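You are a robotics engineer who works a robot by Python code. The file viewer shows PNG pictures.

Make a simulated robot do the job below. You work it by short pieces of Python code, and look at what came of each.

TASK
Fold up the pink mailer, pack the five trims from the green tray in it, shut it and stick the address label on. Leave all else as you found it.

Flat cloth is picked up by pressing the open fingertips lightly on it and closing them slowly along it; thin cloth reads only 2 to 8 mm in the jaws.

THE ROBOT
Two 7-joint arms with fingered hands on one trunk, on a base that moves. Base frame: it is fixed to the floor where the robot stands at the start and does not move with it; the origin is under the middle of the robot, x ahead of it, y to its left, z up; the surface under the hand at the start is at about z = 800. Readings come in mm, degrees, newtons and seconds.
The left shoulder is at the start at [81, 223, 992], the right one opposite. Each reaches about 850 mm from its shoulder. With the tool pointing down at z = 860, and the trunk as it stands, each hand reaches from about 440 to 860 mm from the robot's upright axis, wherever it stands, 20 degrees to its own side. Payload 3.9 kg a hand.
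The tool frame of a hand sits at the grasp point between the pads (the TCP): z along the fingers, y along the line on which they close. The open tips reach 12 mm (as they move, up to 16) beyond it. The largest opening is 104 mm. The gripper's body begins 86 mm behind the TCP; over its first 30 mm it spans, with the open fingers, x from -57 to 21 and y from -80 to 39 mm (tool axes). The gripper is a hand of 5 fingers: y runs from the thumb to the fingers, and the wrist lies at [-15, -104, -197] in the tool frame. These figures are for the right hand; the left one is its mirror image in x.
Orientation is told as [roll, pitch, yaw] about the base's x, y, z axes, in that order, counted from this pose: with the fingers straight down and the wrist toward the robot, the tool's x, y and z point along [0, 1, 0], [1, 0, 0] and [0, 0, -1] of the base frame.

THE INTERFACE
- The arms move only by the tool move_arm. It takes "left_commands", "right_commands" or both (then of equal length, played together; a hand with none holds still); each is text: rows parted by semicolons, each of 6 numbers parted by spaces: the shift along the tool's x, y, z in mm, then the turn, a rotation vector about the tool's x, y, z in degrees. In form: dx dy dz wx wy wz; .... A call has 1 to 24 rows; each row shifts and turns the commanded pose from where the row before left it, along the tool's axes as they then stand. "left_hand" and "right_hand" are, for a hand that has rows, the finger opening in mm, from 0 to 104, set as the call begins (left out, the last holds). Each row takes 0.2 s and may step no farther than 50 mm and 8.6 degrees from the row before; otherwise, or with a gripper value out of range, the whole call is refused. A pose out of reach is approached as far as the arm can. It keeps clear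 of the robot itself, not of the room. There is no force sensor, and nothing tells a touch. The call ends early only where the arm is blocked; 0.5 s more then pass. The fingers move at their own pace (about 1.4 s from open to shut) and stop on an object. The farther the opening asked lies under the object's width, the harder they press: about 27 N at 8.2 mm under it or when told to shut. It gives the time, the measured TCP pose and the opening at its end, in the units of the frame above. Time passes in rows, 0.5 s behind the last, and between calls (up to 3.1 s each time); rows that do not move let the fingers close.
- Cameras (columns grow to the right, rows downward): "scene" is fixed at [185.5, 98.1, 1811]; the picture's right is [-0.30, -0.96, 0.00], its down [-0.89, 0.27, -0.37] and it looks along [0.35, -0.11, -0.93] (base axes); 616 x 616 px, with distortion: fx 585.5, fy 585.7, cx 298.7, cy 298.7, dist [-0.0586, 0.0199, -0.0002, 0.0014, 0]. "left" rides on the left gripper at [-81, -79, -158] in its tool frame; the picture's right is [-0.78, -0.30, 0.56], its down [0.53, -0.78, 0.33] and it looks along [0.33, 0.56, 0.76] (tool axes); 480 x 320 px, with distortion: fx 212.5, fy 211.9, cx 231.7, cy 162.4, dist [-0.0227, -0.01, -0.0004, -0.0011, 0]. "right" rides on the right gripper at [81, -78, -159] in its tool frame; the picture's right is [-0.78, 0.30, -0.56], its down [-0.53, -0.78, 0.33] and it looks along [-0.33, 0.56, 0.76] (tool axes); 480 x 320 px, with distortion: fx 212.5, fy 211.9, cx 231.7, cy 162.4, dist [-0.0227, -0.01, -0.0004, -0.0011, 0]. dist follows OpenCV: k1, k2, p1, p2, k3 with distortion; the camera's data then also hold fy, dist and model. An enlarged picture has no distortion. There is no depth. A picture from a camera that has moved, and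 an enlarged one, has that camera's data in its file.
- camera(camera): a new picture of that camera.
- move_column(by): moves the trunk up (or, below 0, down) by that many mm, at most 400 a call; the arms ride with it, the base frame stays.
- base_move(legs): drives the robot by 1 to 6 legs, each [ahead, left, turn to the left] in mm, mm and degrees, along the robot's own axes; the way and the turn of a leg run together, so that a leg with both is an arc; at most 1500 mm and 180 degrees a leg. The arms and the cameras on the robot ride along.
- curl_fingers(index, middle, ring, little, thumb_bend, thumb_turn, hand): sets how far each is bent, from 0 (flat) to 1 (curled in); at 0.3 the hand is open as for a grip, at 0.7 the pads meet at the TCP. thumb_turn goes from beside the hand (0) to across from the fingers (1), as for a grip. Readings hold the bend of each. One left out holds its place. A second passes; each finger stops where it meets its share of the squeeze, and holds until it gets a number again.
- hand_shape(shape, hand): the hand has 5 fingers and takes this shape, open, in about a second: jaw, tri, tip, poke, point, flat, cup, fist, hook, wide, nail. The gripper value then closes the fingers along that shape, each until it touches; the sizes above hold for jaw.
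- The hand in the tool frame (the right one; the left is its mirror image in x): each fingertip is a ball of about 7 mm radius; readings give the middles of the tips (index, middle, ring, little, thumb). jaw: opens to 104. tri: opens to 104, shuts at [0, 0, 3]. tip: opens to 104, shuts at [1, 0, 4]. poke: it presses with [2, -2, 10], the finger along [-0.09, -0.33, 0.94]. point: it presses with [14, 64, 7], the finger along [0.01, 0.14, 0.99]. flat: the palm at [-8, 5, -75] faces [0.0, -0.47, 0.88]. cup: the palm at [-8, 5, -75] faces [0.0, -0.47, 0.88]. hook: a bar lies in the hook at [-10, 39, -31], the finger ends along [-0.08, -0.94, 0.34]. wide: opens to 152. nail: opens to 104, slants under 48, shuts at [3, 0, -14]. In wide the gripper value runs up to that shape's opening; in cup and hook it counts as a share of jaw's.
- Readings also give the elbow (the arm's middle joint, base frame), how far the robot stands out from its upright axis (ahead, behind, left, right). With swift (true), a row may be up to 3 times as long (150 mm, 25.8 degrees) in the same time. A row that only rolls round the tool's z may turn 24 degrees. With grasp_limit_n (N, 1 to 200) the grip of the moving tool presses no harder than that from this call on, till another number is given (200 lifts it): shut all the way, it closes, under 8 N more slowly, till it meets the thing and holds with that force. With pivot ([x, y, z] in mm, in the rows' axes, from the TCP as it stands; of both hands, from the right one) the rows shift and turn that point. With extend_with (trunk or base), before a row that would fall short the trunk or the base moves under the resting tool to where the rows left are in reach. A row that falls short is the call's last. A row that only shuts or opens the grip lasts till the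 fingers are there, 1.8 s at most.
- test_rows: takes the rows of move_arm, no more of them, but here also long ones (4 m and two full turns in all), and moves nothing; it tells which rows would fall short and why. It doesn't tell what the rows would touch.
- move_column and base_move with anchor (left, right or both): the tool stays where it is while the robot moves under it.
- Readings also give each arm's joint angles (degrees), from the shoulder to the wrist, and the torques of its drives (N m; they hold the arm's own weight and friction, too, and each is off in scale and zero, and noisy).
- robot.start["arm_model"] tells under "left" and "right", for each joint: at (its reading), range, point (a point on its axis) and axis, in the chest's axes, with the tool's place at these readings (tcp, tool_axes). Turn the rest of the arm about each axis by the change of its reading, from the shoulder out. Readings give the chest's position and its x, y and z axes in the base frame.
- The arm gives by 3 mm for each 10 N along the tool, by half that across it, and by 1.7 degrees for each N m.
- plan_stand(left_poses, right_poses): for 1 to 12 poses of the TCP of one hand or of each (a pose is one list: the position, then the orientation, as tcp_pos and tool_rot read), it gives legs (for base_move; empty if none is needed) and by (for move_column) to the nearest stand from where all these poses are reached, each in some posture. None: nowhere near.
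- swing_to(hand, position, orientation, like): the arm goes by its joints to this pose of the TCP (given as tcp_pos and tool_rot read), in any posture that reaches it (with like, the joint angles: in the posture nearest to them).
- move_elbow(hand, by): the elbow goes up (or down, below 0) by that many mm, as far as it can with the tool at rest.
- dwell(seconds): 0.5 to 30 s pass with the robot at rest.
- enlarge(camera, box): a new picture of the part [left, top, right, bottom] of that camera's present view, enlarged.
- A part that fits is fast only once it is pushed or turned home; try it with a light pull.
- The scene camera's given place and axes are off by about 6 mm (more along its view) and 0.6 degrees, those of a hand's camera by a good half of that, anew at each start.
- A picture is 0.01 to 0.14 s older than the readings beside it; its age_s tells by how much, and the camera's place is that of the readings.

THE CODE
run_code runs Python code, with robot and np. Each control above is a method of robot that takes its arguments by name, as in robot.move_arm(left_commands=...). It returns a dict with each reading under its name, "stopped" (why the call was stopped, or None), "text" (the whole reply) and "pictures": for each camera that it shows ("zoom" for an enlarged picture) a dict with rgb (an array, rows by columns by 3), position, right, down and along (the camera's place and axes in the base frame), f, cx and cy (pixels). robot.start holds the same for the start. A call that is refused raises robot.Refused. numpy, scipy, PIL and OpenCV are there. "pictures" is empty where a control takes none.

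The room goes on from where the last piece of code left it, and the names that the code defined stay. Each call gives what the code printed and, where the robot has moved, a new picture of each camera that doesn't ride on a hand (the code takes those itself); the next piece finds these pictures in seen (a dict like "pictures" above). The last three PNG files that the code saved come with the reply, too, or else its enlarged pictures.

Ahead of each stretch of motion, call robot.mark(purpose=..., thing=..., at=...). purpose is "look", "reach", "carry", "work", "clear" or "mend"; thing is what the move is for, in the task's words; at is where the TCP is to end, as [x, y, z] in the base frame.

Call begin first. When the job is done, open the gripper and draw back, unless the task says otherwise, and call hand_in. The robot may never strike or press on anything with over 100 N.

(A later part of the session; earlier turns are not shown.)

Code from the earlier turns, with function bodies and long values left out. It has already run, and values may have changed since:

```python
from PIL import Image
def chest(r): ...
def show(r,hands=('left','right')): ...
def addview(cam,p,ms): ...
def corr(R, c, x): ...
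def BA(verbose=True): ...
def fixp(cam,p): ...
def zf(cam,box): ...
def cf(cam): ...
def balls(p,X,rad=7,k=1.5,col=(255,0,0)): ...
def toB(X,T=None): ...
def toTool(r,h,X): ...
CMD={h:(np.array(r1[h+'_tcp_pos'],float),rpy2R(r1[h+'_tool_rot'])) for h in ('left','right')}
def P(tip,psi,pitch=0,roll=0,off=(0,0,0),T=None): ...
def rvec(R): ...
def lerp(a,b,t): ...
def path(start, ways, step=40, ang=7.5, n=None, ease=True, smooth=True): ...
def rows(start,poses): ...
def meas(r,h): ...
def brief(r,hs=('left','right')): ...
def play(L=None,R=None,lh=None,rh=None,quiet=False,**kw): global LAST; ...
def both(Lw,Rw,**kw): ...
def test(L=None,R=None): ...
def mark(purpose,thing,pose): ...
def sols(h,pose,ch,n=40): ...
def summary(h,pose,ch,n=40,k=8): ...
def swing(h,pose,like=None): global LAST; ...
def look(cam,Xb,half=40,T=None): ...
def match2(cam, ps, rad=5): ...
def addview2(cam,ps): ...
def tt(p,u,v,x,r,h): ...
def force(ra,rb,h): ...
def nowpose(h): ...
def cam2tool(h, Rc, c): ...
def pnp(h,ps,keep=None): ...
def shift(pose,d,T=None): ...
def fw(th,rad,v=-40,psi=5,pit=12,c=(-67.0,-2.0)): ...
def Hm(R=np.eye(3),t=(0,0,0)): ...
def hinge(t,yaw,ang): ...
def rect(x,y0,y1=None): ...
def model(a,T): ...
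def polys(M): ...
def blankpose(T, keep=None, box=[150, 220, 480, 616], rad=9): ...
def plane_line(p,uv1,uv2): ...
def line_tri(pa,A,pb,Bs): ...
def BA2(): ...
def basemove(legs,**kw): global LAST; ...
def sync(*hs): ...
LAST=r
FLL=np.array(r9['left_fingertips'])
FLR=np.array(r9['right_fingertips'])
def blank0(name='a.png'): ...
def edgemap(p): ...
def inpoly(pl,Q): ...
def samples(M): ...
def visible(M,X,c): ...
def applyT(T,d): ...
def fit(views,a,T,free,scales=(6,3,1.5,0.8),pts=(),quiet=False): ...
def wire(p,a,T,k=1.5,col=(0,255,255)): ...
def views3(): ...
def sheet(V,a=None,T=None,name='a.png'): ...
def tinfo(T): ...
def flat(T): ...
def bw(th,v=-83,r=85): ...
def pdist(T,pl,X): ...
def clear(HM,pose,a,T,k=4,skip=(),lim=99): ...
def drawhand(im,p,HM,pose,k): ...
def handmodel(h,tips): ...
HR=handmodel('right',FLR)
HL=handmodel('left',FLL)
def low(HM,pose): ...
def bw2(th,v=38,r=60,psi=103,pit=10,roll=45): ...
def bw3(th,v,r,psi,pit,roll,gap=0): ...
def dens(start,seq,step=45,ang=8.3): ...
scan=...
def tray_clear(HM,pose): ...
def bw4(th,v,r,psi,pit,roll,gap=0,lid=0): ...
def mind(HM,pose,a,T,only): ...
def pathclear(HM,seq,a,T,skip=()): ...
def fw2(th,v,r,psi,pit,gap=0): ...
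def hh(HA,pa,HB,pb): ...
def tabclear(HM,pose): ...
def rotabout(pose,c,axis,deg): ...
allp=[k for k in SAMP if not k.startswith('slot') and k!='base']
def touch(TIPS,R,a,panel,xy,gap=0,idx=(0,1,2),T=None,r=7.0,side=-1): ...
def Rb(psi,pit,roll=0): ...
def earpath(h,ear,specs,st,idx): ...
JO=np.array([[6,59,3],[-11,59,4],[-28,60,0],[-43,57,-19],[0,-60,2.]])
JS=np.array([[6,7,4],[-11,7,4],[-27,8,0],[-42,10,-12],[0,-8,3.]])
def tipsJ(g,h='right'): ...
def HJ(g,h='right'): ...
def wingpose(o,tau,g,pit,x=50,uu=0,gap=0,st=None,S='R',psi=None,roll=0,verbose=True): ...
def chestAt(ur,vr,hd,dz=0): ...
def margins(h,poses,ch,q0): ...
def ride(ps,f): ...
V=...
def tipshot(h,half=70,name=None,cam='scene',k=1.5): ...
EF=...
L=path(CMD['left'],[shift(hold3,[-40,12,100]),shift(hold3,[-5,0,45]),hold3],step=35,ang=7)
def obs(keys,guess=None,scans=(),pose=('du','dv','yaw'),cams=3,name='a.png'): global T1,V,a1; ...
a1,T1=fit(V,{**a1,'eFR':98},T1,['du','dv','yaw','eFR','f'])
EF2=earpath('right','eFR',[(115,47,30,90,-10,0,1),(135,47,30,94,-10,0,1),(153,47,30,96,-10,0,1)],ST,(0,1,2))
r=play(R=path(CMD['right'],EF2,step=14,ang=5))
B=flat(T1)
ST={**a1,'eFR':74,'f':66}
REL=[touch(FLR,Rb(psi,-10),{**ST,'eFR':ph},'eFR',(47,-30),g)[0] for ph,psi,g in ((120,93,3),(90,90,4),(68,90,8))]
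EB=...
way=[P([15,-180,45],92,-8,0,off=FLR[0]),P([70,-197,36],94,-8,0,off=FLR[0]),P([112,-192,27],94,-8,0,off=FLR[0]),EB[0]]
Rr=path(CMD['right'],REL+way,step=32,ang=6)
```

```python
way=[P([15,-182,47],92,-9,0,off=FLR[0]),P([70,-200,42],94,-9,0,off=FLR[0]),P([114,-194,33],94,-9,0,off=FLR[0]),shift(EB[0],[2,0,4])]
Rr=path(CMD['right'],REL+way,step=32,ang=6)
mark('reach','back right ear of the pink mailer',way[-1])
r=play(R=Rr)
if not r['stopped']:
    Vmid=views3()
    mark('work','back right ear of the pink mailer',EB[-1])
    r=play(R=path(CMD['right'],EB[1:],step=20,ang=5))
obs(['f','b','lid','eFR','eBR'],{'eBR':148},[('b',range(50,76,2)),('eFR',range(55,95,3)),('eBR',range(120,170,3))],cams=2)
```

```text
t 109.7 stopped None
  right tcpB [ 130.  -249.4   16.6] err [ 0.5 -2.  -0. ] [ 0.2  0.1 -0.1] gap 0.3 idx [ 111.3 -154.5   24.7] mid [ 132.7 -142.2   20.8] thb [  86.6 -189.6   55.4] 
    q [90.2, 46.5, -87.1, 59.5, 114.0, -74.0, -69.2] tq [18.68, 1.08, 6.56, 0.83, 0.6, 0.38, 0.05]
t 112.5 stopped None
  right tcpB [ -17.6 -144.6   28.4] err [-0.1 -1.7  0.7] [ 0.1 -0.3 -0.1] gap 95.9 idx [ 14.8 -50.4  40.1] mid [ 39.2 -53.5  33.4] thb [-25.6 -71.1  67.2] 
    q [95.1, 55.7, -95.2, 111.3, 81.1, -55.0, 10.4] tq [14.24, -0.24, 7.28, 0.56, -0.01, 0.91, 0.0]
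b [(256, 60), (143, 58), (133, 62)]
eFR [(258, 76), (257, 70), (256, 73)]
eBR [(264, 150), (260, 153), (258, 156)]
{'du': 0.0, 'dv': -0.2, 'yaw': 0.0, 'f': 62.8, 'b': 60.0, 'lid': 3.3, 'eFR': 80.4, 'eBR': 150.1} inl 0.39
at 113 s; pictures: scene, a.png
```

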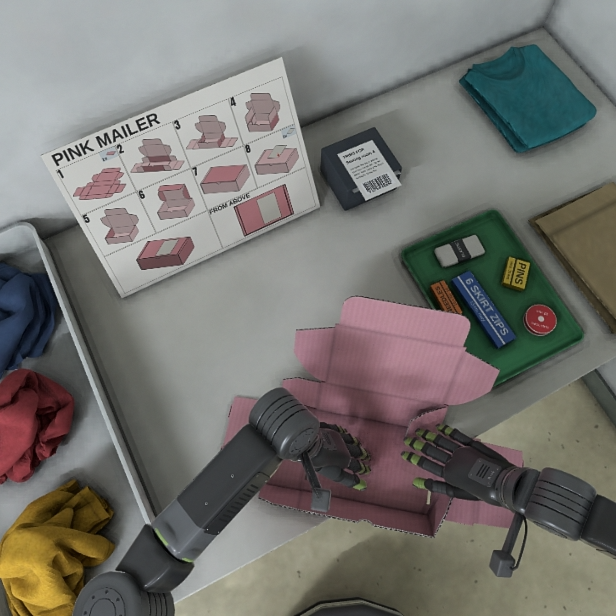

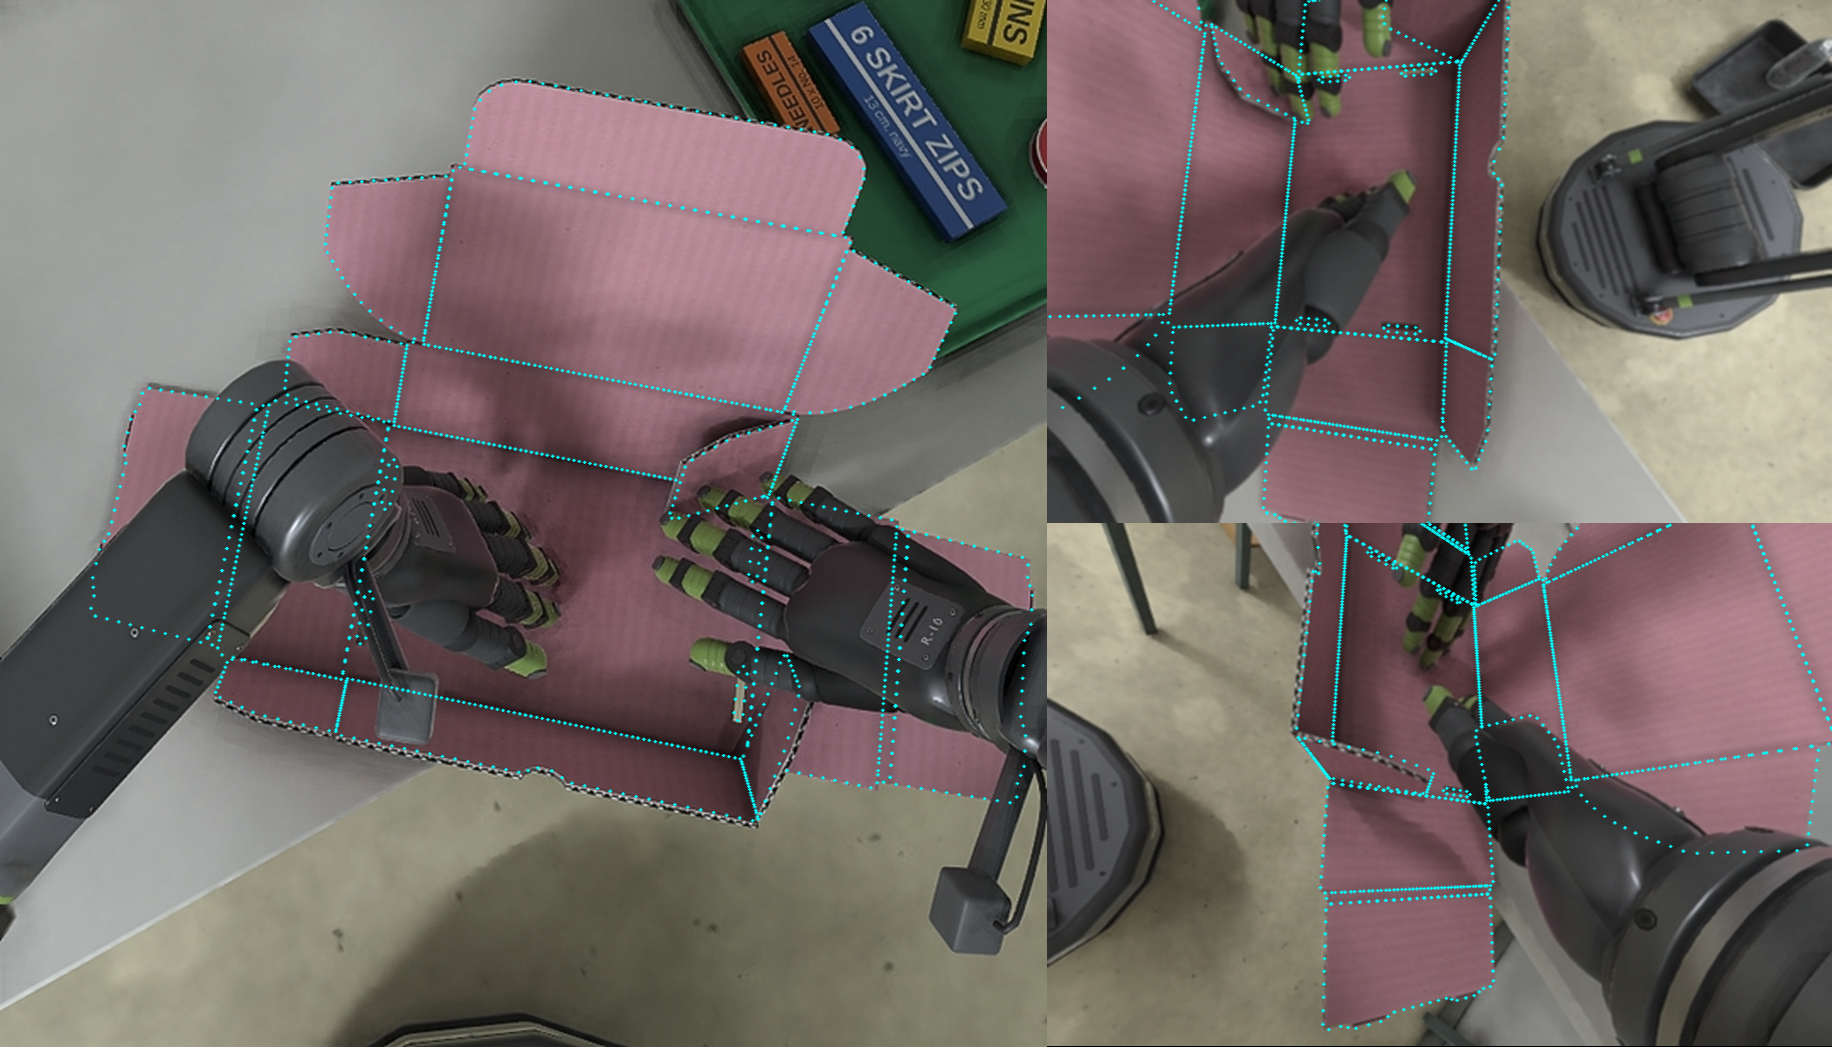

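```python
B=flat(T1);ST={**a1,'eFR':75,'eBR':76,'f':63,'b':62}
ch=chest(LAST);qR=LAST['right_joint angles'];pl=meas(LAST,'left');HLm=handmodel('left',LAST['left_fingertips'])
print('left vs lid',[mind(HLm,pl,{**ST,'b':b_,'lid':5},B,['b','lid','tuck','flL','eBL']) for b_ in (80,88,92,96)])
res=[]
for psi in (90,100,110,120):
  for pit in (0,-10,-20):
    for roll in (-15,0,15):
      for vv,hh_ in ((-96,32),(-88,32),(-96,42)):
        cs=[];ms=[];tr=[];q=qR
        for b_,g in ((62,8),(78,0),(91,0)):
            a={**ST,'b':b_};ps,i=touch(FLR,Rb(psi,pit,roll),a,'b',(hh_,vv),g,(0,))
            cs.append(mind(HR,ps,a,B,[k for k in allp if k not in('b',)]));tr.append(tray_clear(HR,ps) or 99);ms.append(low(HR,ps)[0])
        res.append((min(min(cs)[0],min(tr)-20,min(ms)),min(cs),min(tr),min(ms),psi,pit,roll,vv,hh_))
res.sort(key=lambda x:-x[0])
for r_ in res[:10]:
    psi,pit,roll,vv,hh_=r_[4:];ps=[touch(FLR,Rb(psi,pit,roll),{**ST,'b':b_},'b',(hh_,vv),g,(0,))[0] for b_,g in ((62,8),(91,0))]
    print(r_[1:],margins('right',ps,ch,qR),mind(HR,ps[1],{**ST,'b':91},B,['b']))
```

```text
left vs lid [(30.6, 'lit3', 'b'), (27.9, 'lit3', 'b'), (26.3, 'lit3', 'b'), (17.4, 'wrist', 'tuck')]
((6.8, 'idx2', 'eBR'), 59.2, 9.9, 120, 0, 0, -88, 32) [-15, 21] (0.5, 'idx3', 'b')
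((5.8, 'idx2', 'eBR'), 79.2, 8.3, 120, -10, 0, -88, 32) [5, 25] (0.5, 'idx3', 'b')
((4.6, 'idx2', 'eBR'), 62.2, 15.3, 120, 0, -15, -88, 32) [36, 37] (0.5, 'idx3', 'b')
((4.3, 'idx3', 'eBR'), 46.7, 12.2, 120, 0, 15, -96, 42) [-52, -29] (0.5, 'idx3', 'b')
((4.3, 'idx3', 'eBR'), 66.5, 11.3, 120, -10, 15, -96, 42) [-45, -22] (0.5, 'idx3', 'b')
((4.1, 'idx2', 'eBR'), 56.6, 9.9, 110, 0, 0, -88, 32) [29, 32] (0.5, 'idx3', 'b')
((3.5, 'idx3', 'eBR'), 58.8, 11.3, 110, -10, 15, -96, 42) [-25, -1] (0.5, 'idx3', 'b')
((3.5, 'idx3', 'eBR'), 56.6, 9.9, 120, 0, 0, -96, 32) [-15, 21] (0.5, 'idx3', 'b')
((3.5, 'idx3', 'eBR'), 62.5, 18.7, 120, 0, 0, -96, 42) [-18, 21] (0.5, 'idx3', 'b')
((3.6, 'idx2', 'eBR'), 37.2, 3.3, 100, 0, 15, -88, 32) [15, 25] (0.5, 'idx3', 'b')
at 113 s; pictures: none, as the robot has not moved
```

```python
def chk(h,ps,a,skip=(),HM=None,TI=None,tag=''):
    HM=HM or (HR if h=='right' else HL);TI=(FLR if h=='right' else FLL) if TI is None else TI
    print(tag,toB(ps[0]+TI[[0,1,3,4]]@ps[1].T).round().astype(int).tolist(),[c[:3] for c in clear(HM,ps,a,B,3,skip=skip)],'tray',tray_clear(HM,ps),'tab',tabclear(HM,ps)[0],'m',margins(h,[ps],chest(LAST),LAST[h+'_joint angles']))
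REL=[touch(FLR,Rb(psi,-8),{**ST,'eBR':ph},'eBR',(47,28),g)[0] for ph,psi,g in ((120,76,3),(90,86,4),(68,92,8))]
BW=[touch(FLR,Rb(102,-6,-8),{**ST,'b':b_},'b',(34,-90),g,(0,))[0] for b_,g in ((60,10),(76,1),(91,1))]
w1=[P([70,-160,42],97,-7,-4,off=FLR[0]),P([112,-140,30],101,-6,-8,off=FLR[0])]
for ps,b_ in zip(w1+BW,(62,62,62,76,91)): chk('right',ps,{**ST,'b':b_},tag='B')
FW=[touch(FLR,Rb(80,-10,0),{**ST,'f':f_},'f',(38,92),g,(3,))[0] for f_,g in ((62,10),(76,1),(91,1))]
w2=[shift(BW[1],[10,-4,0]),P([104,-140,30],100,-6,-6,off=FLR[0]),P([60,-160,42],95,-8,-3,off=FLR[0]),P([-90,-160,40],84,-10,0,off=FLR[0]),P([-150,-135,22],80,-10,0,off=FLR[0])]
for ps,f_ in zip(w2+FW,(63,)*6+(76,91)): chk('right',ps,{**ST,'b':71,'f':f_},tag='F')
```

```text
B [[70, -160, 42], [93, -148, 37], [138, -171, 61], [45, -200, 67]] [(33.6, 'idx3', 'oR'), (35.0, 'mid3', 'eBR'), (35.1, 'mid3', 'oR')] tray None tab 30.6 m [45]
B [[112, -140, 30], [134, -126, 27], [179, -147, 53], [88, -183, 52]] [(35.0, 'idx3', 'b'), (35.0, 'idx3', 'eBR'), (40.0, 'idx3', 'flR')] tray 51.3 tab 20.4 m [44]
B [[102, -90, 21], [123, -76, 18], [169, -96, 45], [79, -133, 43]] [(7.5, 'idx2', 'b'), (7.5, 'idx2', 'eBR'), (7.9, 'idx3', 'b')] tray 71.6 tab 11.9 m [47]
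B [[86, -90, 32], [107, -76, 29], [153, -96, 55], [63, -133, 54]] [(0.4, 'idx2', 'b'), (0.4, 'idx2', 'eBR'), (0.4, 'idx3', 'b')] tray 88.5 tab 22.3 m [48]
B [[77, -90, 35], [99, -76, 32], [145, -96, 58], [54, -133, 57]] [(1.5, 'idx3', 'b'), (3.2, 'idx2', 'b'), (3.2, 'idx2', 'eBR')] tray 95.0 tab 25.6 m [48]
F [[96, -94, 32], [117, -80, 29], [163, -100, 55], [73, -137, 54]] [(6.4, 'idx2', 'b'), (6.4, 'idx2', 'eBR'), (6.4, 'idx3', 'b')] tray 81.9 tab 22.3 m [47]
F [[104, -140, 30], [126, -127, 26], [172, -148, 51], [80, -182, 53]] [(34.6, 'idx3', 'b'), (34.6, 'idx3', 'eBR'), (37.3, 'idx3', 'oR')] tray 53.5 tab 19.6 m [43]
F [[60, -160, 42], [83, -149, 37], [128, -173, 60], [34, -199, 68]] [(30.4, 'mid3', 'oR'), (33.6, 'idx3', 'oR'), (35.3, 'mid3', 'eBR')] tray None tab 30.0 m [46]
F [[-90, -160, 40], [-66, -154, 33], [-25, -186, 55], [-122, -192, 69]] [(24.6, 'mid3', 'oR'), (31.0, 'ring3', 'oR'), (31.9, 'mid3', 'sR')] tray None tab 93.1 m [22]
F [[-150, -135, 22], [-125, -130, 15], [-87, -165, 37], [-184, -165, 51]] [(32.6, 'lit3', 'oR'), (33.4, 'ring3', 'oR'), (35.4, 'ring3', 'eFR')] tray None tab 119.9 m [7]
F [[-166, -62, 11], [-141, -57, 4], [-103, -92, 26], [-199, -92, 40]] [(9.1, 'lit2', 'eFR'), (9.1, 'lit2', 'f'), (9.3, 'lit3', 'f')] tray None tab 84.8 m [7]
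F [[-150, -62, 20], [-125, -57, 13], [-87, -92, 36], [-184, -92, 49]] [(1.5, 'lit3', 'f'), (2.5, 'lit2', 'f'), (2.9, 'lit2', 'eFR')] tray None tab 74.4 m [10]
F [[-140, -62, 24], [-116, -57, 17], [-77, -92, 39], [-174, -92, 53]] [(1.5, 'lit3', 'f'), (5.7, 'lit2', 'f'), (6.0, 'lit2', 'eFR')] tray None tab 68.2 m [11]
at 113 s; pictures: none, as the robot has not moved
```

```python
FW=[touch(FLR,Rb(86,-10,0),{**ST,'f':f_},'f',(44,92),g,(3,))[0] for f_,g in ((62,9),(76,1),(91,1))]
w2=[shift(BW[1],[12,-4,0]),P([102,-135,31],100,-6,-6,off=FLR[0]),P([60,-156,42],95,-8,-3,off=FLR[0]),P([-90,-156,42],88,-10,0,off=FLR[0]),P([-160,-130,22],86,-10,0,off=FLR[0])]
R1=path(CMD['right'],REL+w1+[BW[0]],step=32,ang=7);R2=path(BW[0],BW[1:],step=12)
R3=path(BW[2],w2+[FW[0]],step=38,ang=7);R4=path(FW[0],FW[1:],step=12)
R5=path(FW[2],[shift(FW[0],[3,-6,0]),shift(FW[0],[0,-50,6])],step=22)
print(len(R1),len(R2),len(R3),len(R4),len(R5))
print([c[0] for c in pathclear(HR,R1,ST,B,skip=('eBR',))],[c[0] for c in pathclear(HR,R3,{**ST,'b':71},B)],[c[0] for c in pathclear(HR,R5,{**ST,'b':71,'f':70},B)])
test(R=(R1+R2+R3+R4+R5)[::2])
mark('work','back wall of the pink mailer',BW[2]);r=play(R=R1+R2)
if not r['stopped']:
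    obs(['f','b','lid','eFR','eBR'],{'b':90},[('b',range(76,100,2))],cams=2,name='b.png')
```

```text
10 4 12 4 5
[9.1, 9.9, 22.1, 26.6, 31.9, 32.7, 32.5, 27.3, 11.7, 7.5] [5.6, 25.1, 28.1, 26.7, 19.5, 18.9, 23.0, 23.9, 25.8, 27.9, 7.5, 6.9] [-6.2, 9.4, 16.7, 29.0, 34.8]
every row is in reach
right fingertips at the last pose, as now bent (base frame): [[58.0, -76.0, 823.0], [82.0, -81.0, 817.0], [97.0, -99.0, 822.0], [105.0, -127.0, 839.0], [15.0, -91.0, 852.0]]
t 115.7 stopped None
  right tcpB [ 113.3 -184.9   22.2] err [ 1.5 -1.7  0.1] [-0.  -0.3 -0.1] gap 0.1 idx [ 80.6 -92.2  34.7] mid [100.9 -78.6  32. ] thb [  56.9 -134.2   56.9] 
    q [89.8, 46.3, -86.8, 71.6, 110.7, -65.3, -68.6] tq [18.88, 0.44, 7.16, 1.24, 0.89, 0.24, 0.04]
b [(273, 88), (251, 98), (244, 96)]
{'du': 2.3, 'dv': 0.2, 'yaw': 0.1, 'f': 60.7, 'b': 89.4, 'lid': 0.8, 'eFR': 73.2, 'eBR': 74.3} inl 0.45
at 116 s; pictures: scene, b.png
```

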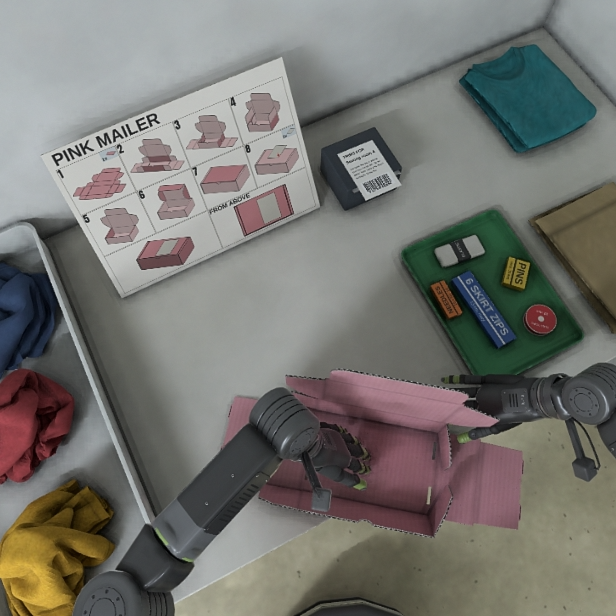

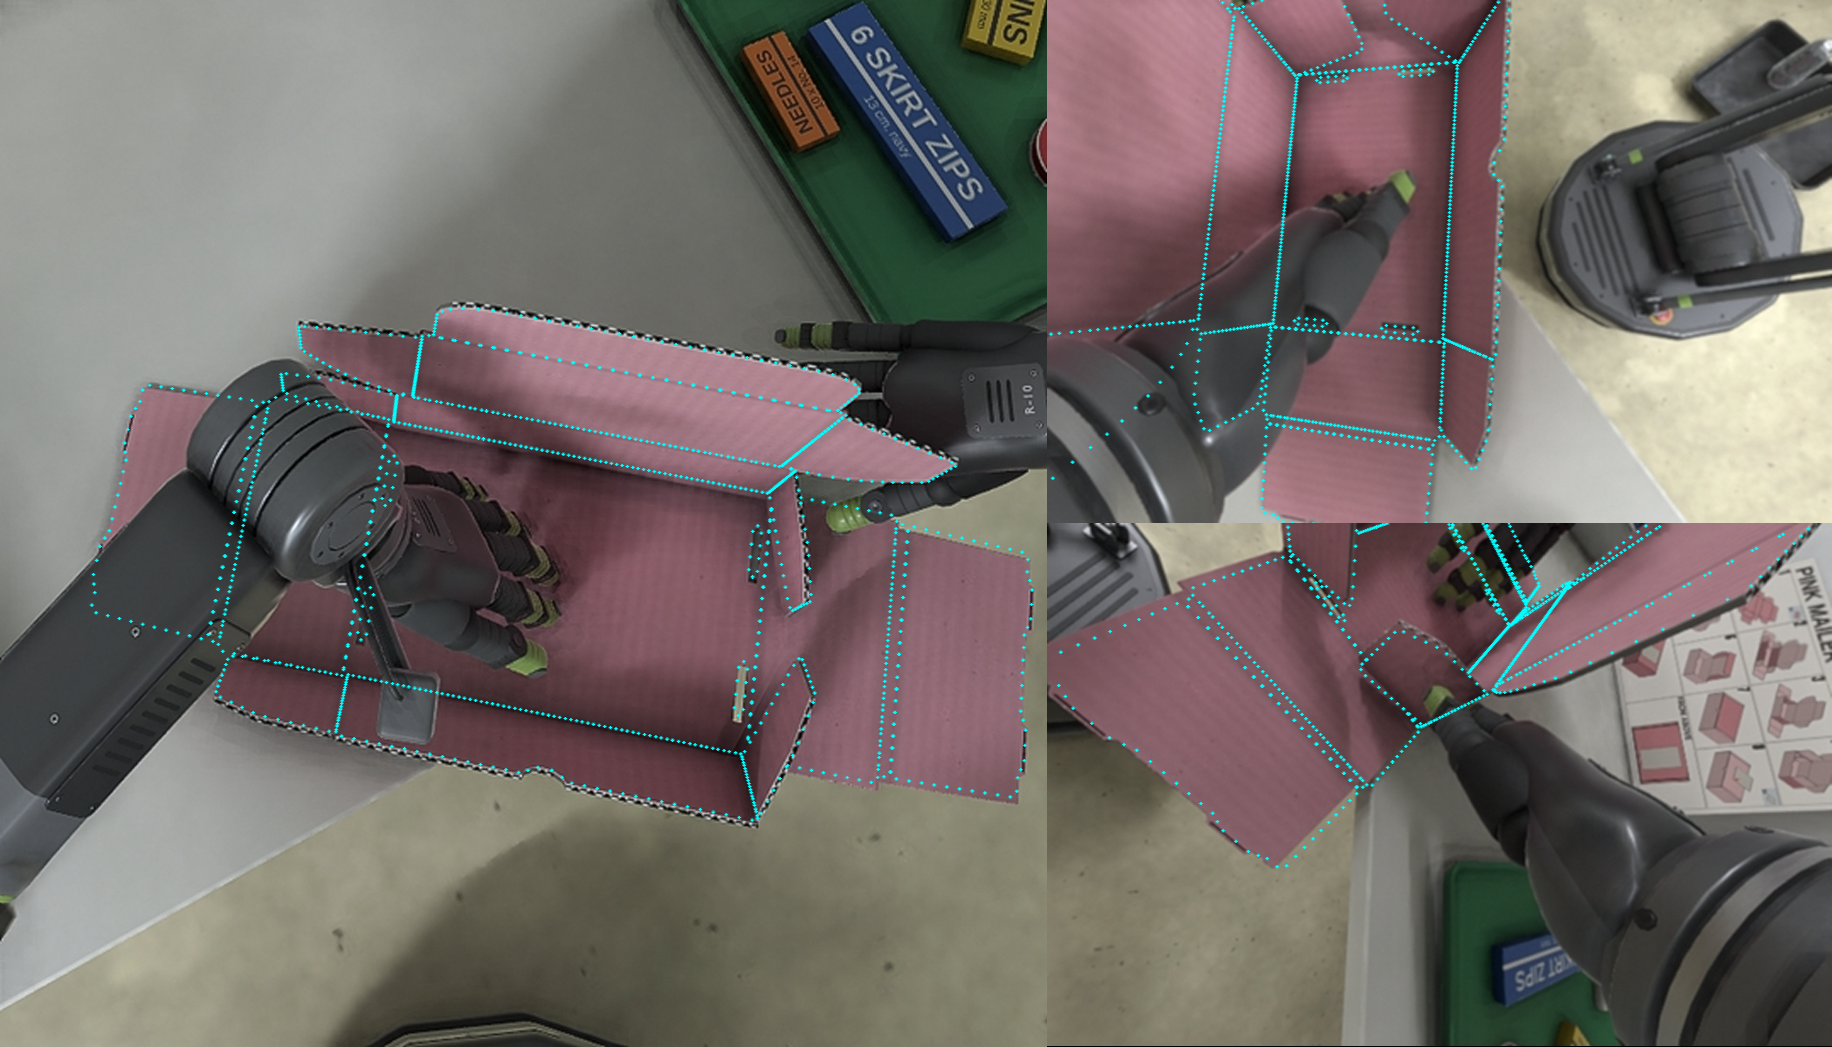

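```python
Ra=[shift(BW[2],[d,0,-d*0.2]) for d in (3,7,11,15)]
R3=Ra+path(Ra[-1],w2[1:]+[FW[0]],step=38,ang=7)
mark('work','front wall of the pink mailer',FW[2])
R5=[shift(FW[2],[-d,0,-d*0.2]) for d in (5,12,20)];R5+=path(R5[-1],[shift(FW[0],[2,-50,6])],step=22)
r=play(R=R3+R4+[FW[2]]+R5)
obs(['f','b','lid','eFR','eBR'],{'b':71,'f':69},[('b',range(56,86,2)),('f',range(56,86,2))],cams=1)
```

```text
t 122.3 stopped None
  right tcpB [-161.7 -219.8   13.6] err [ 1.4 -1.2 -1.1] [ 0.2 -0.2  0.1] gap 0.1 idx [-166.5 -123.2   18.3] mid [-143.5 -113.8   14.9] thb [-196.7 -153.5   50.2] 
    q [89.7, 75.6, -94.8, 136.7, 84.1, -56.1, -9.3] tq [9.43, 0.27, 5.8, 1.2, 0.17, 0.66, 0.05]
b [(227, 74), (210, 72), (167, 76)]
f [(233, 70), (224, 68), (207, 72)]
{'du': -0.0, 'dv': 0.9, 'yaw': -0.0, 'f': 69.9, 'b': 73.2, 'lid': 2.9, 'eFR': 75.3, 'eBR': 77.9} inl 0.59
at 122 s; pictures: scene, a.png
```

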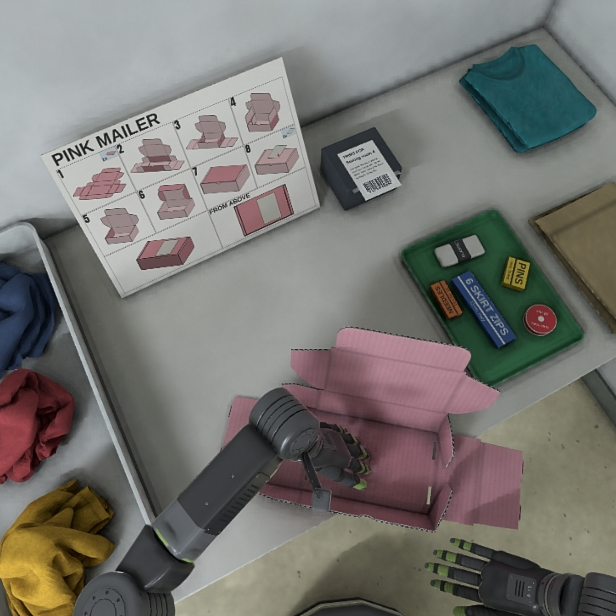

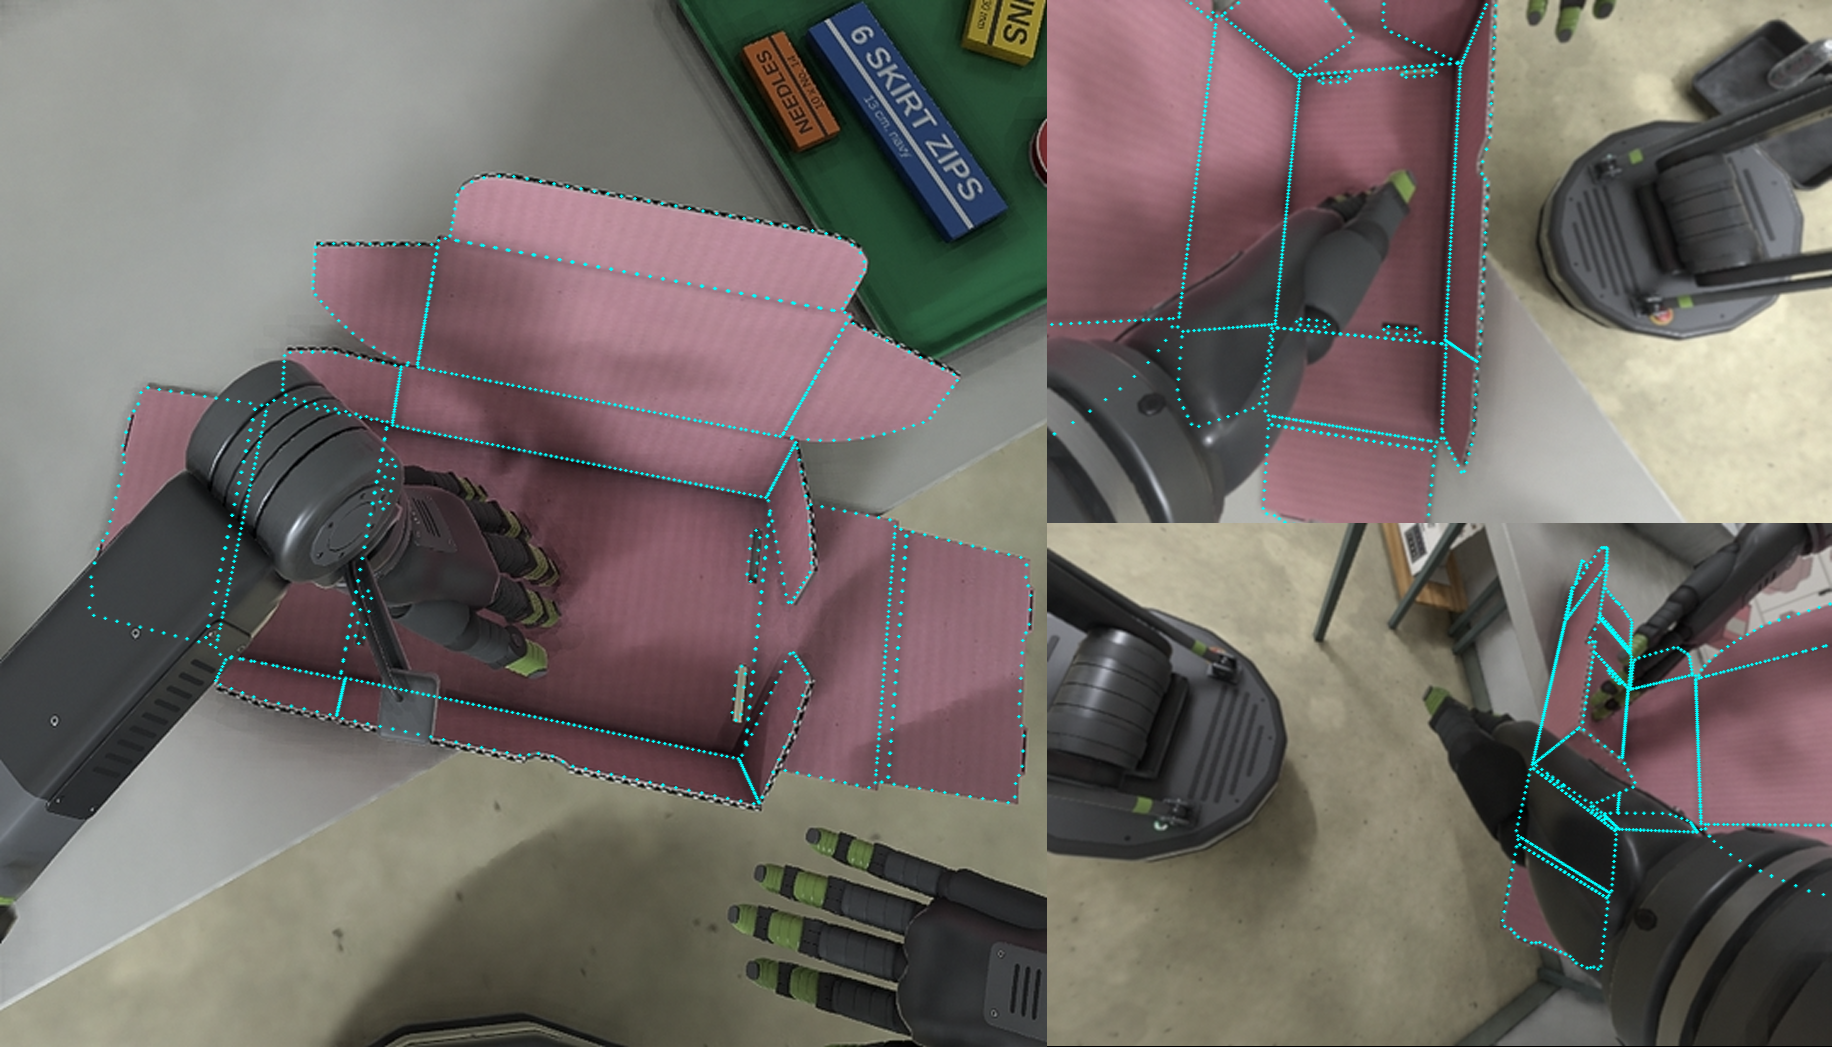

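```python
B=flat(T1);ST={**a1}
mark('reach','right side wing of the pink mailer',P([0,-235,-12],90,65,0,off=(-11,84,-12)))
r=robot.hand_shape(shape='wide',hand='right');LAST=r;sync('right');show(r,['right'])
```

```text
t 123.2 stopped None
right [17.2, -167.2, 815.0] [-0.1, 9.7, 58.1] gap 126.2 wide bend [0.12, 0.14, 0.1, 0.0, 0.04, 0.77] 
  tips [[6.2, 85.2, -15.1], [-9.8, 85.9, -12.6], [-27.0, 86.4, -17.8], [-46.6, 77.0, -37.5], [11.8, -74.2, -8.0]] 
  q [89.7, 75.6, -94.8, 136.6, 84.1, -56.1, -9.3] elb [-215.5, -451.3, 1067.1] 
  tq [8.95, 0.69, 5.61, 1.28, 0.1, 0.64, -0.01]
base [-253.4, 101.9, -11.3] chest [-242.8, 99.3, 1087.3] [-205.0, 187.0]
at 123 s; pictures: scene
```

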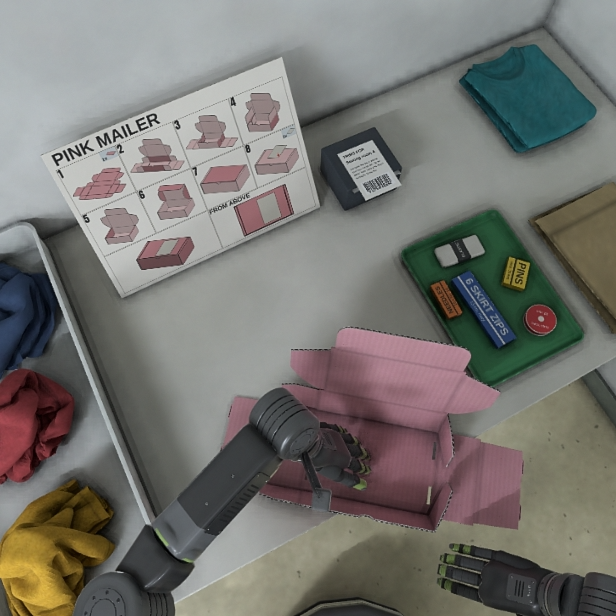

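```python
JW=np.array([[6.2,85.2,-15.1],[-9.8,85.9,-12.6],[-27,86.4,-17.8],[-46.6,77,-37.5],[0,-85,-10.]])
def tipsJ(g,h='right'):
    if g<=104: t=JS+(JO-JS)*g/104
    else:
        s=(g-104)/48;t=JO+(JW-JO)*np.array([s,s,0.5*s+0.5*s*s])
    return t*np.array([1 if h=='right' else -1,1,1])
_HJ={}
pl=meas(LAST,'left');HLm=handmodel('left',LAST['left_fingertips']);h3c=pl
S2={**ST,'eFR':88,'eBR':88};S3={**S2,'f':80,'b':80}
specs=((0,0,152,66,ST,10),(0,0,152,66,ST,0),(20,1,152,66,ST,0),(40,3,152,64,ST,0),(60,5,152,62,S2,0),(78,8,152,58,S2,0),(90,12,152,54,S2,0))
WP=[wingpose(o,t,g,p_,st=s_,gap=gp,x=52,psi=85) for o,t,g,p_,s_,gp in specs]
print(margins('right',WP,chest(LAST),LAST['right_joint angles']))
way=[P([-125,-170,-12],85,20,0,off=JW[1]),P([-80,-225,-28],85,48,0,off=JW[1]),WP[0]]
Rr=path(CMD['right'],way,step=40,ang=8)
print(len(Rr),pathclear(HJ(152),Rr,ST,B),[tabclear(HJ(152),p_)[0] for p_ in Rr]);test(R=Rr+path(WP[0],WP[1:],step=40))
```

```text
0 0 152 66 tips [[-0.0, -235.0, -17.0], [-16.0, -301.0, -174.0]] inner (3.8, 'mid2') outer (47.6, 'mid3', 'sR') oth (99,) tab (85.7, 'ring3') hh 233.4
0 0 152 66 tips [[-0.0, -235.0, -7.0], [-16.0, -301.0, -164.0]] inner (-5.5, 'mid2') outer (45.2, 'mid3', 'sR') oth (99,) tab (85.7, 'ring3') hh 232.5
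20 1 152 66 tips [[0.0, -230.0, 38.0], [-16.0, -296.0, -119.0]] inner (0.0, 'mid3') outer (45.2, 'mid3', 'sR') oth (99,) tab (91.2, 'ring3') hh 226.9
40 3 152 64 tips [[0.0, -209.0, 79.0], [-16.0, -280.0, -76.0]] inner (0.5, 'mid3') outer (45.2, 'mid3', 'sR') oth (82.2, 'idx3', 'eFR') tab (104.8, 'ring3') hh 213.3
60 5 152 62 tips [[-0.0, -174.0, 110.0], [-17.0, -251.0, -42.0]] inner (0.5, 'mid3') outer (45.2, 'mid3', 'sR') oth (72.1, 'lit3', 'flR') tab (111.2, 'palm') hh 184.5
78 8 152 58 tips [[0.0, -135.0, 126.0], [-17.0, -222.0, -21.0]] inner (0.5, 'mid3') outer (45.2, 'mid3', 'sR') oth (55.1, 'lit3', 'flR') tab (99.6, 'th3') hh 152.1
90 12 152 54 tips [[0.0, -104.0, 128.0], [-18.0, -201.0, -11.0]] inner (0.5, 'mid3') outer (45.2, 'mid3', 'sR') oth (52.4, 'idx3', 'eFR') tab (87.4, 'th3') hh 126.4
[15, 21, 24, 28, 33, 38, 41]
11 [(41.3, 'lit3', 'eFR'), (33.4, 'lit3', 'oR'), (24.8, 'lit3', 'oR'), (17.7, 'lit3', 'oR'), (9.4, 'lit3', 'iR'), (-1.8, 'lit3', 'iR'), (2.5, 'lit3', 'iR'), (7.9, 'ring2', 'iR'), (6.5, 'mid2', 'iR'), (4.1, 'mid2', 'iR'), (3.8, 'mid2', 'iR')] [126.8, 128.3, 131.0, 134.7, 136.7, 137.6, 139.2, 136.8, 117.9, 94.8, 85.7]
every row is in reach
right fingertips at the last pose, as now bent (base frame): [[199.0, -135.0, 928.0], [215.0, -143.0, 928.0], [226.0, -154.0, 930.0], [231.0, -182.0, 936.0], [149.0, -214.0, 793.0]]
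at 123 s; pictures: scene
```

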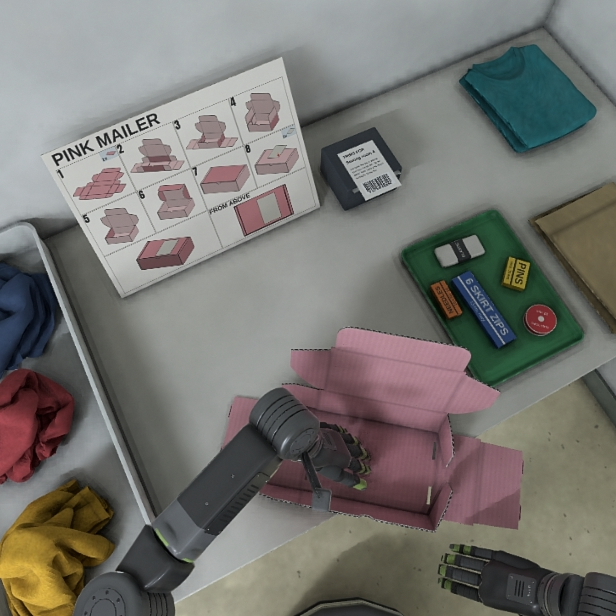

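```python
WP=[wingpose(o,t,152,p_,st=ST,gap=gp,x=44,psi=85,verbose=False) for o,t,p_,gp in ((0,0,68,20),(4,0,68,6),(20,4,68,0),(35,10,66,0),(48,16,64,0))]
way=[P([-138,-175,-14],85,22,0,off=JW[1]),P([-105,-228,-38],85,50,0,off=JW[1]),P([-35,-230,-34],85,66,0,off=JW[1]),WP[0]]
Rr=path(CMD['right'],way,step=40,ang=8)
print(len(Rr),[c[0] for c in pathclear(HJ(152),Rr,ST,B)])
r=play(R=Rr)
if not r['stopped']:
    print(r['right_fingertips']);rw0=r
    mark('work','right side wing of the pink mailer',WP[-1])
    r=play(R=path(CMD['right'],WP[1:],step=24))
def scan2(V,a,T,S,orng,trng,k=4):
    out=[]
    for t in trng:
        sc=scan(V,{**a,'s'+S:t/2,'i'+S:t/2},T,'o'+S,orng,1)[0];out.append((sc[0],sc[1],t))
    out.sort(reverse=True);return out[:k]
V=views3();T0=B@Hm(t=(0,0,2.2));sc=scan2(V[:2],ST,T0,'R',range(24,64,3),range(0,60,6));print(sc)
a1,T1=fit(V[:2],{**ST,'oR':sc[0][1],'sR':sc[0][2]/2,'iR':sc[0][2]/2},T0,['du','dv','yaw','oR','sR','iR','f','b']);sheet(V,a1,T1)
```

```text
12 [42.4, 37.7, 32.4, 29.3, 26.6, 19.4, 16.3, 19.7, 21.2, 20.0, 16.9, 14.2]
t 128.2 stopped None
  right tcpB [ -11.2 -248.4 -111.8] err [ 0.3 -2.  -0.5] [ 0.  -0.  -0.1] gap 151.4 idx [ -15.  -230.1  -30.6] mid [   1.6 -230.5  -29.8] thb [ -15.7 -292.6 -183.3] 
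    q [22.1, 26.7, 5.3, 44.9, 129.2, -98.3, -112.6] tq [10.11, 7.24, 2.66, 5.58, 1.01, -0.37, 0.06]
[[5.4, 82.0, -13.8], [-11.2, 83.1, -13.1], [-27.9, 83.9, -17.0], [-45.5, 75.6, -35.6], [0.5, -82.9, -14.4]]
t 130.9 stopped None
  right tcpB [ -12.3 -210.6   12.2] err [-0.3 -1.4  1.6] [ 0.4 -0.3  0. ] gap 151.6 idx [ -16.  -187.3   92.8] mid [   0.9 -187.7   92.8] thb [ -17.1 -259.1  -56.4] 
    q [13.5, 31.1, 6.7, 82.1, 130.8, -78.0, -89.5] tq [10.35, 6.39, 3.69, 6.05, 1.24, 0.13, 0.01]
[(423, 39, 30), (419, 48, 18), (417, 48, 12), (410, 48, 6)]
{'du': 0.2, 'dv': -0.1, 'yaw': 0.1, 'oR': 38.9, 'sR': 64.8, 'iR': -39.6, 'f': 70.0, 'b': 73.3} inl 0.49
at 131 s; pictures: scene, a.png
```

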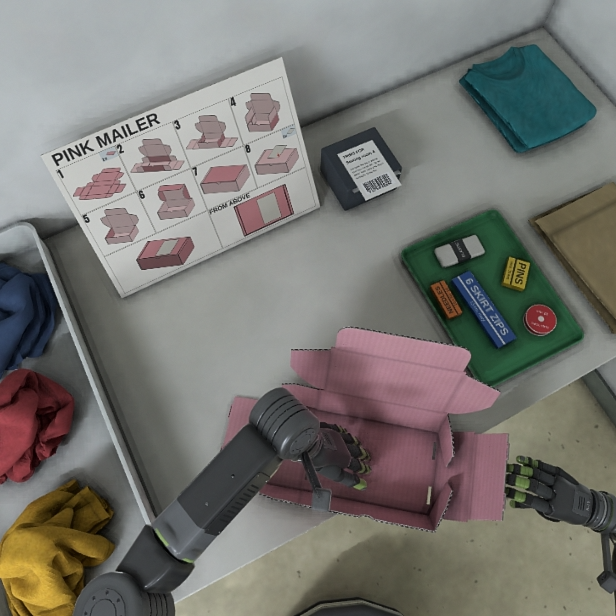

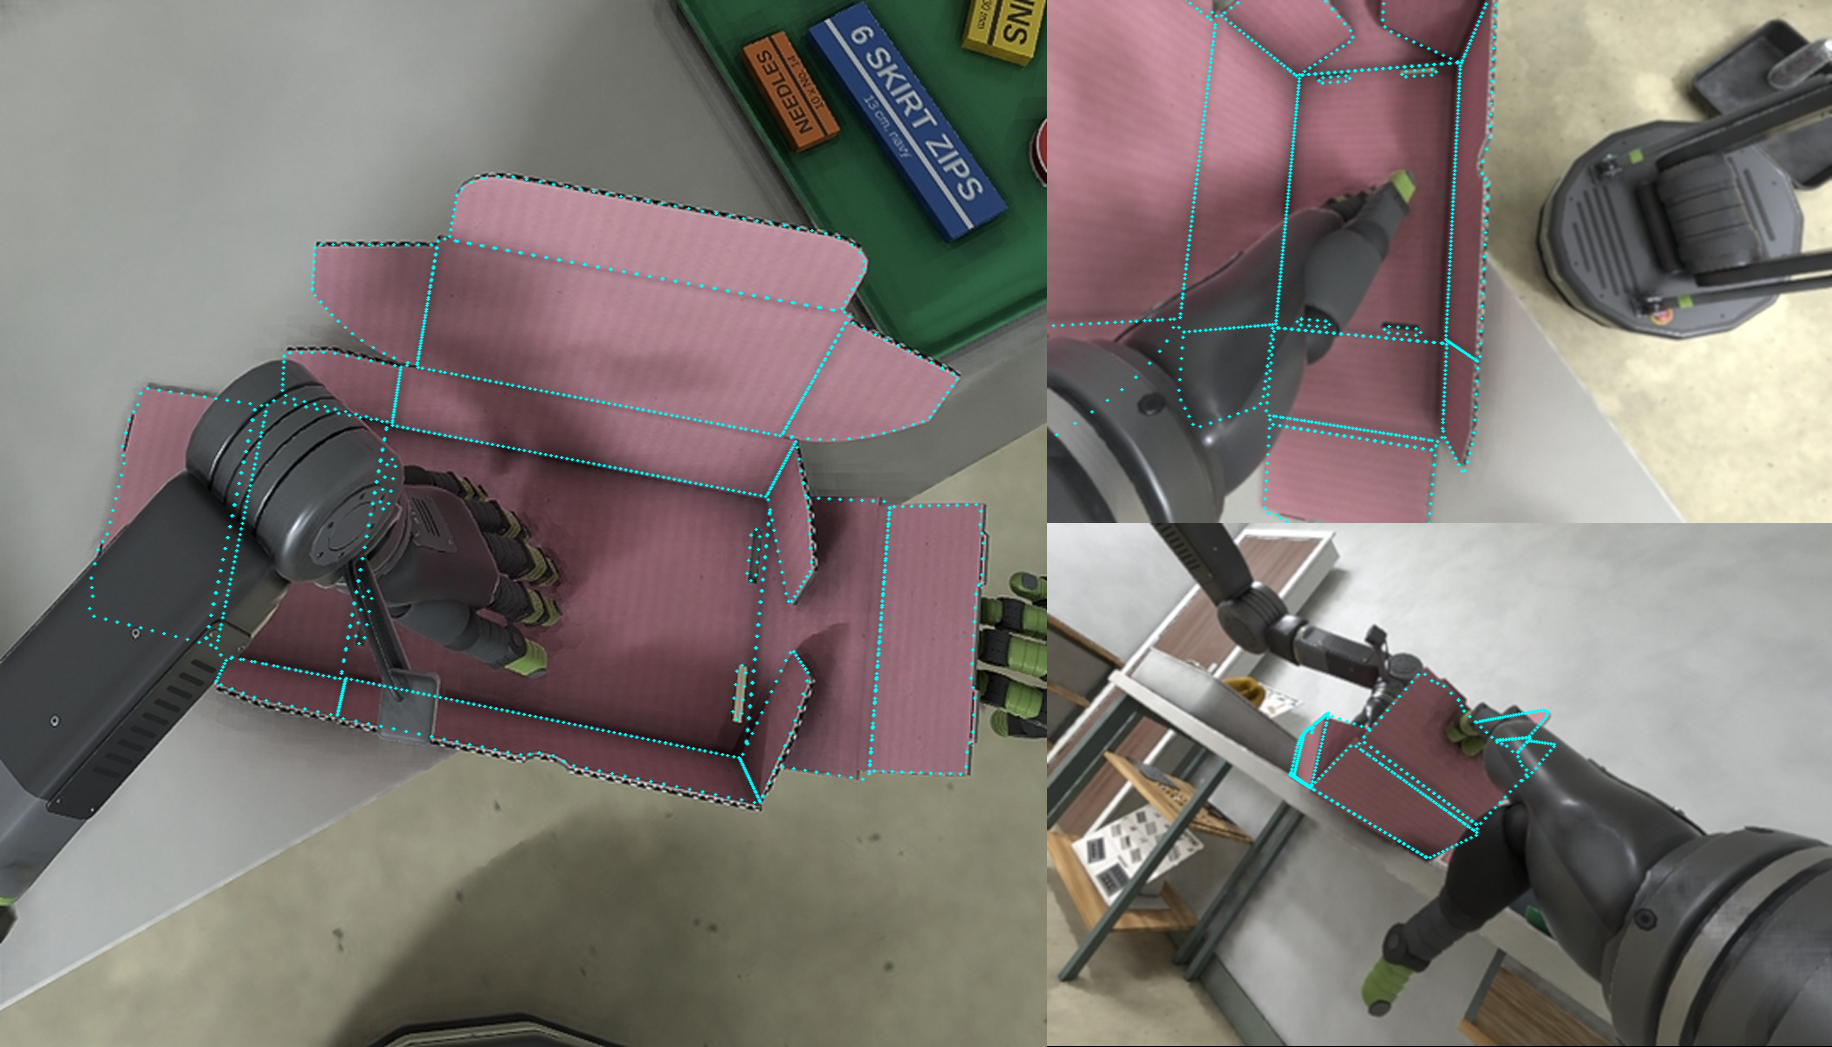

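```python
_model0=model
def model(a,T):
    a=dict(a)
    for S in 'LR':
        if 't'+S in a: d=a.get('d'+S,0);a['s'+S]=a['t'+S]/2+d;a['i'+S]=a['t'+S]/2-d
    return _model0(a,T)
zr=look('right',[0,-150,50],110)
for g in ((39,30),(48,14)):
    aa,TT=fit([V[0],zr],{**ST,'oR':g[0],'tR':g[1]},T0,['oR','tR'])
    aa2,TT=fit([V[0]],{**ST,'oR':g[0],'tR':g[1]},T0,['oR','tR'])
HRm=handmodel('right',LAST['right_fingertips'])
print(clear(HRm,meas(LAST,'right'),aa,B,3),clear(HRm,meas(LAST,'right'),aa2,B,3))
Image.fromarray(wire(zr,aa,T0,2.5)).save('a.png')
```

```text
{'oR': 47.0, 'tR': 17.4} inl 0.55
{'oR': 47.1, 'tR': 17.2} inl 0.65
{'oR': 47.0, 'tR': 17.4} inl 0.55
{'oR': 47.1, 'tR': 17.2} inl 0.65
[(3.1, 'idx3', 'iR', 'out', (45, -16)), (3.4, 'mid3', 'iR', 'out', (45, 0)), (6.6, 'ring3', 'iR', 'out', (49, 17))] [(3.1, 'idx3', 'iR', 'out', (45, -16)), (3.5, 'mid3', 'iR', 'out', (45, 0)), (6.6, 'ring3', 'iR', 'out', (49, 17))]
at 131 s; pictures: a.png
```

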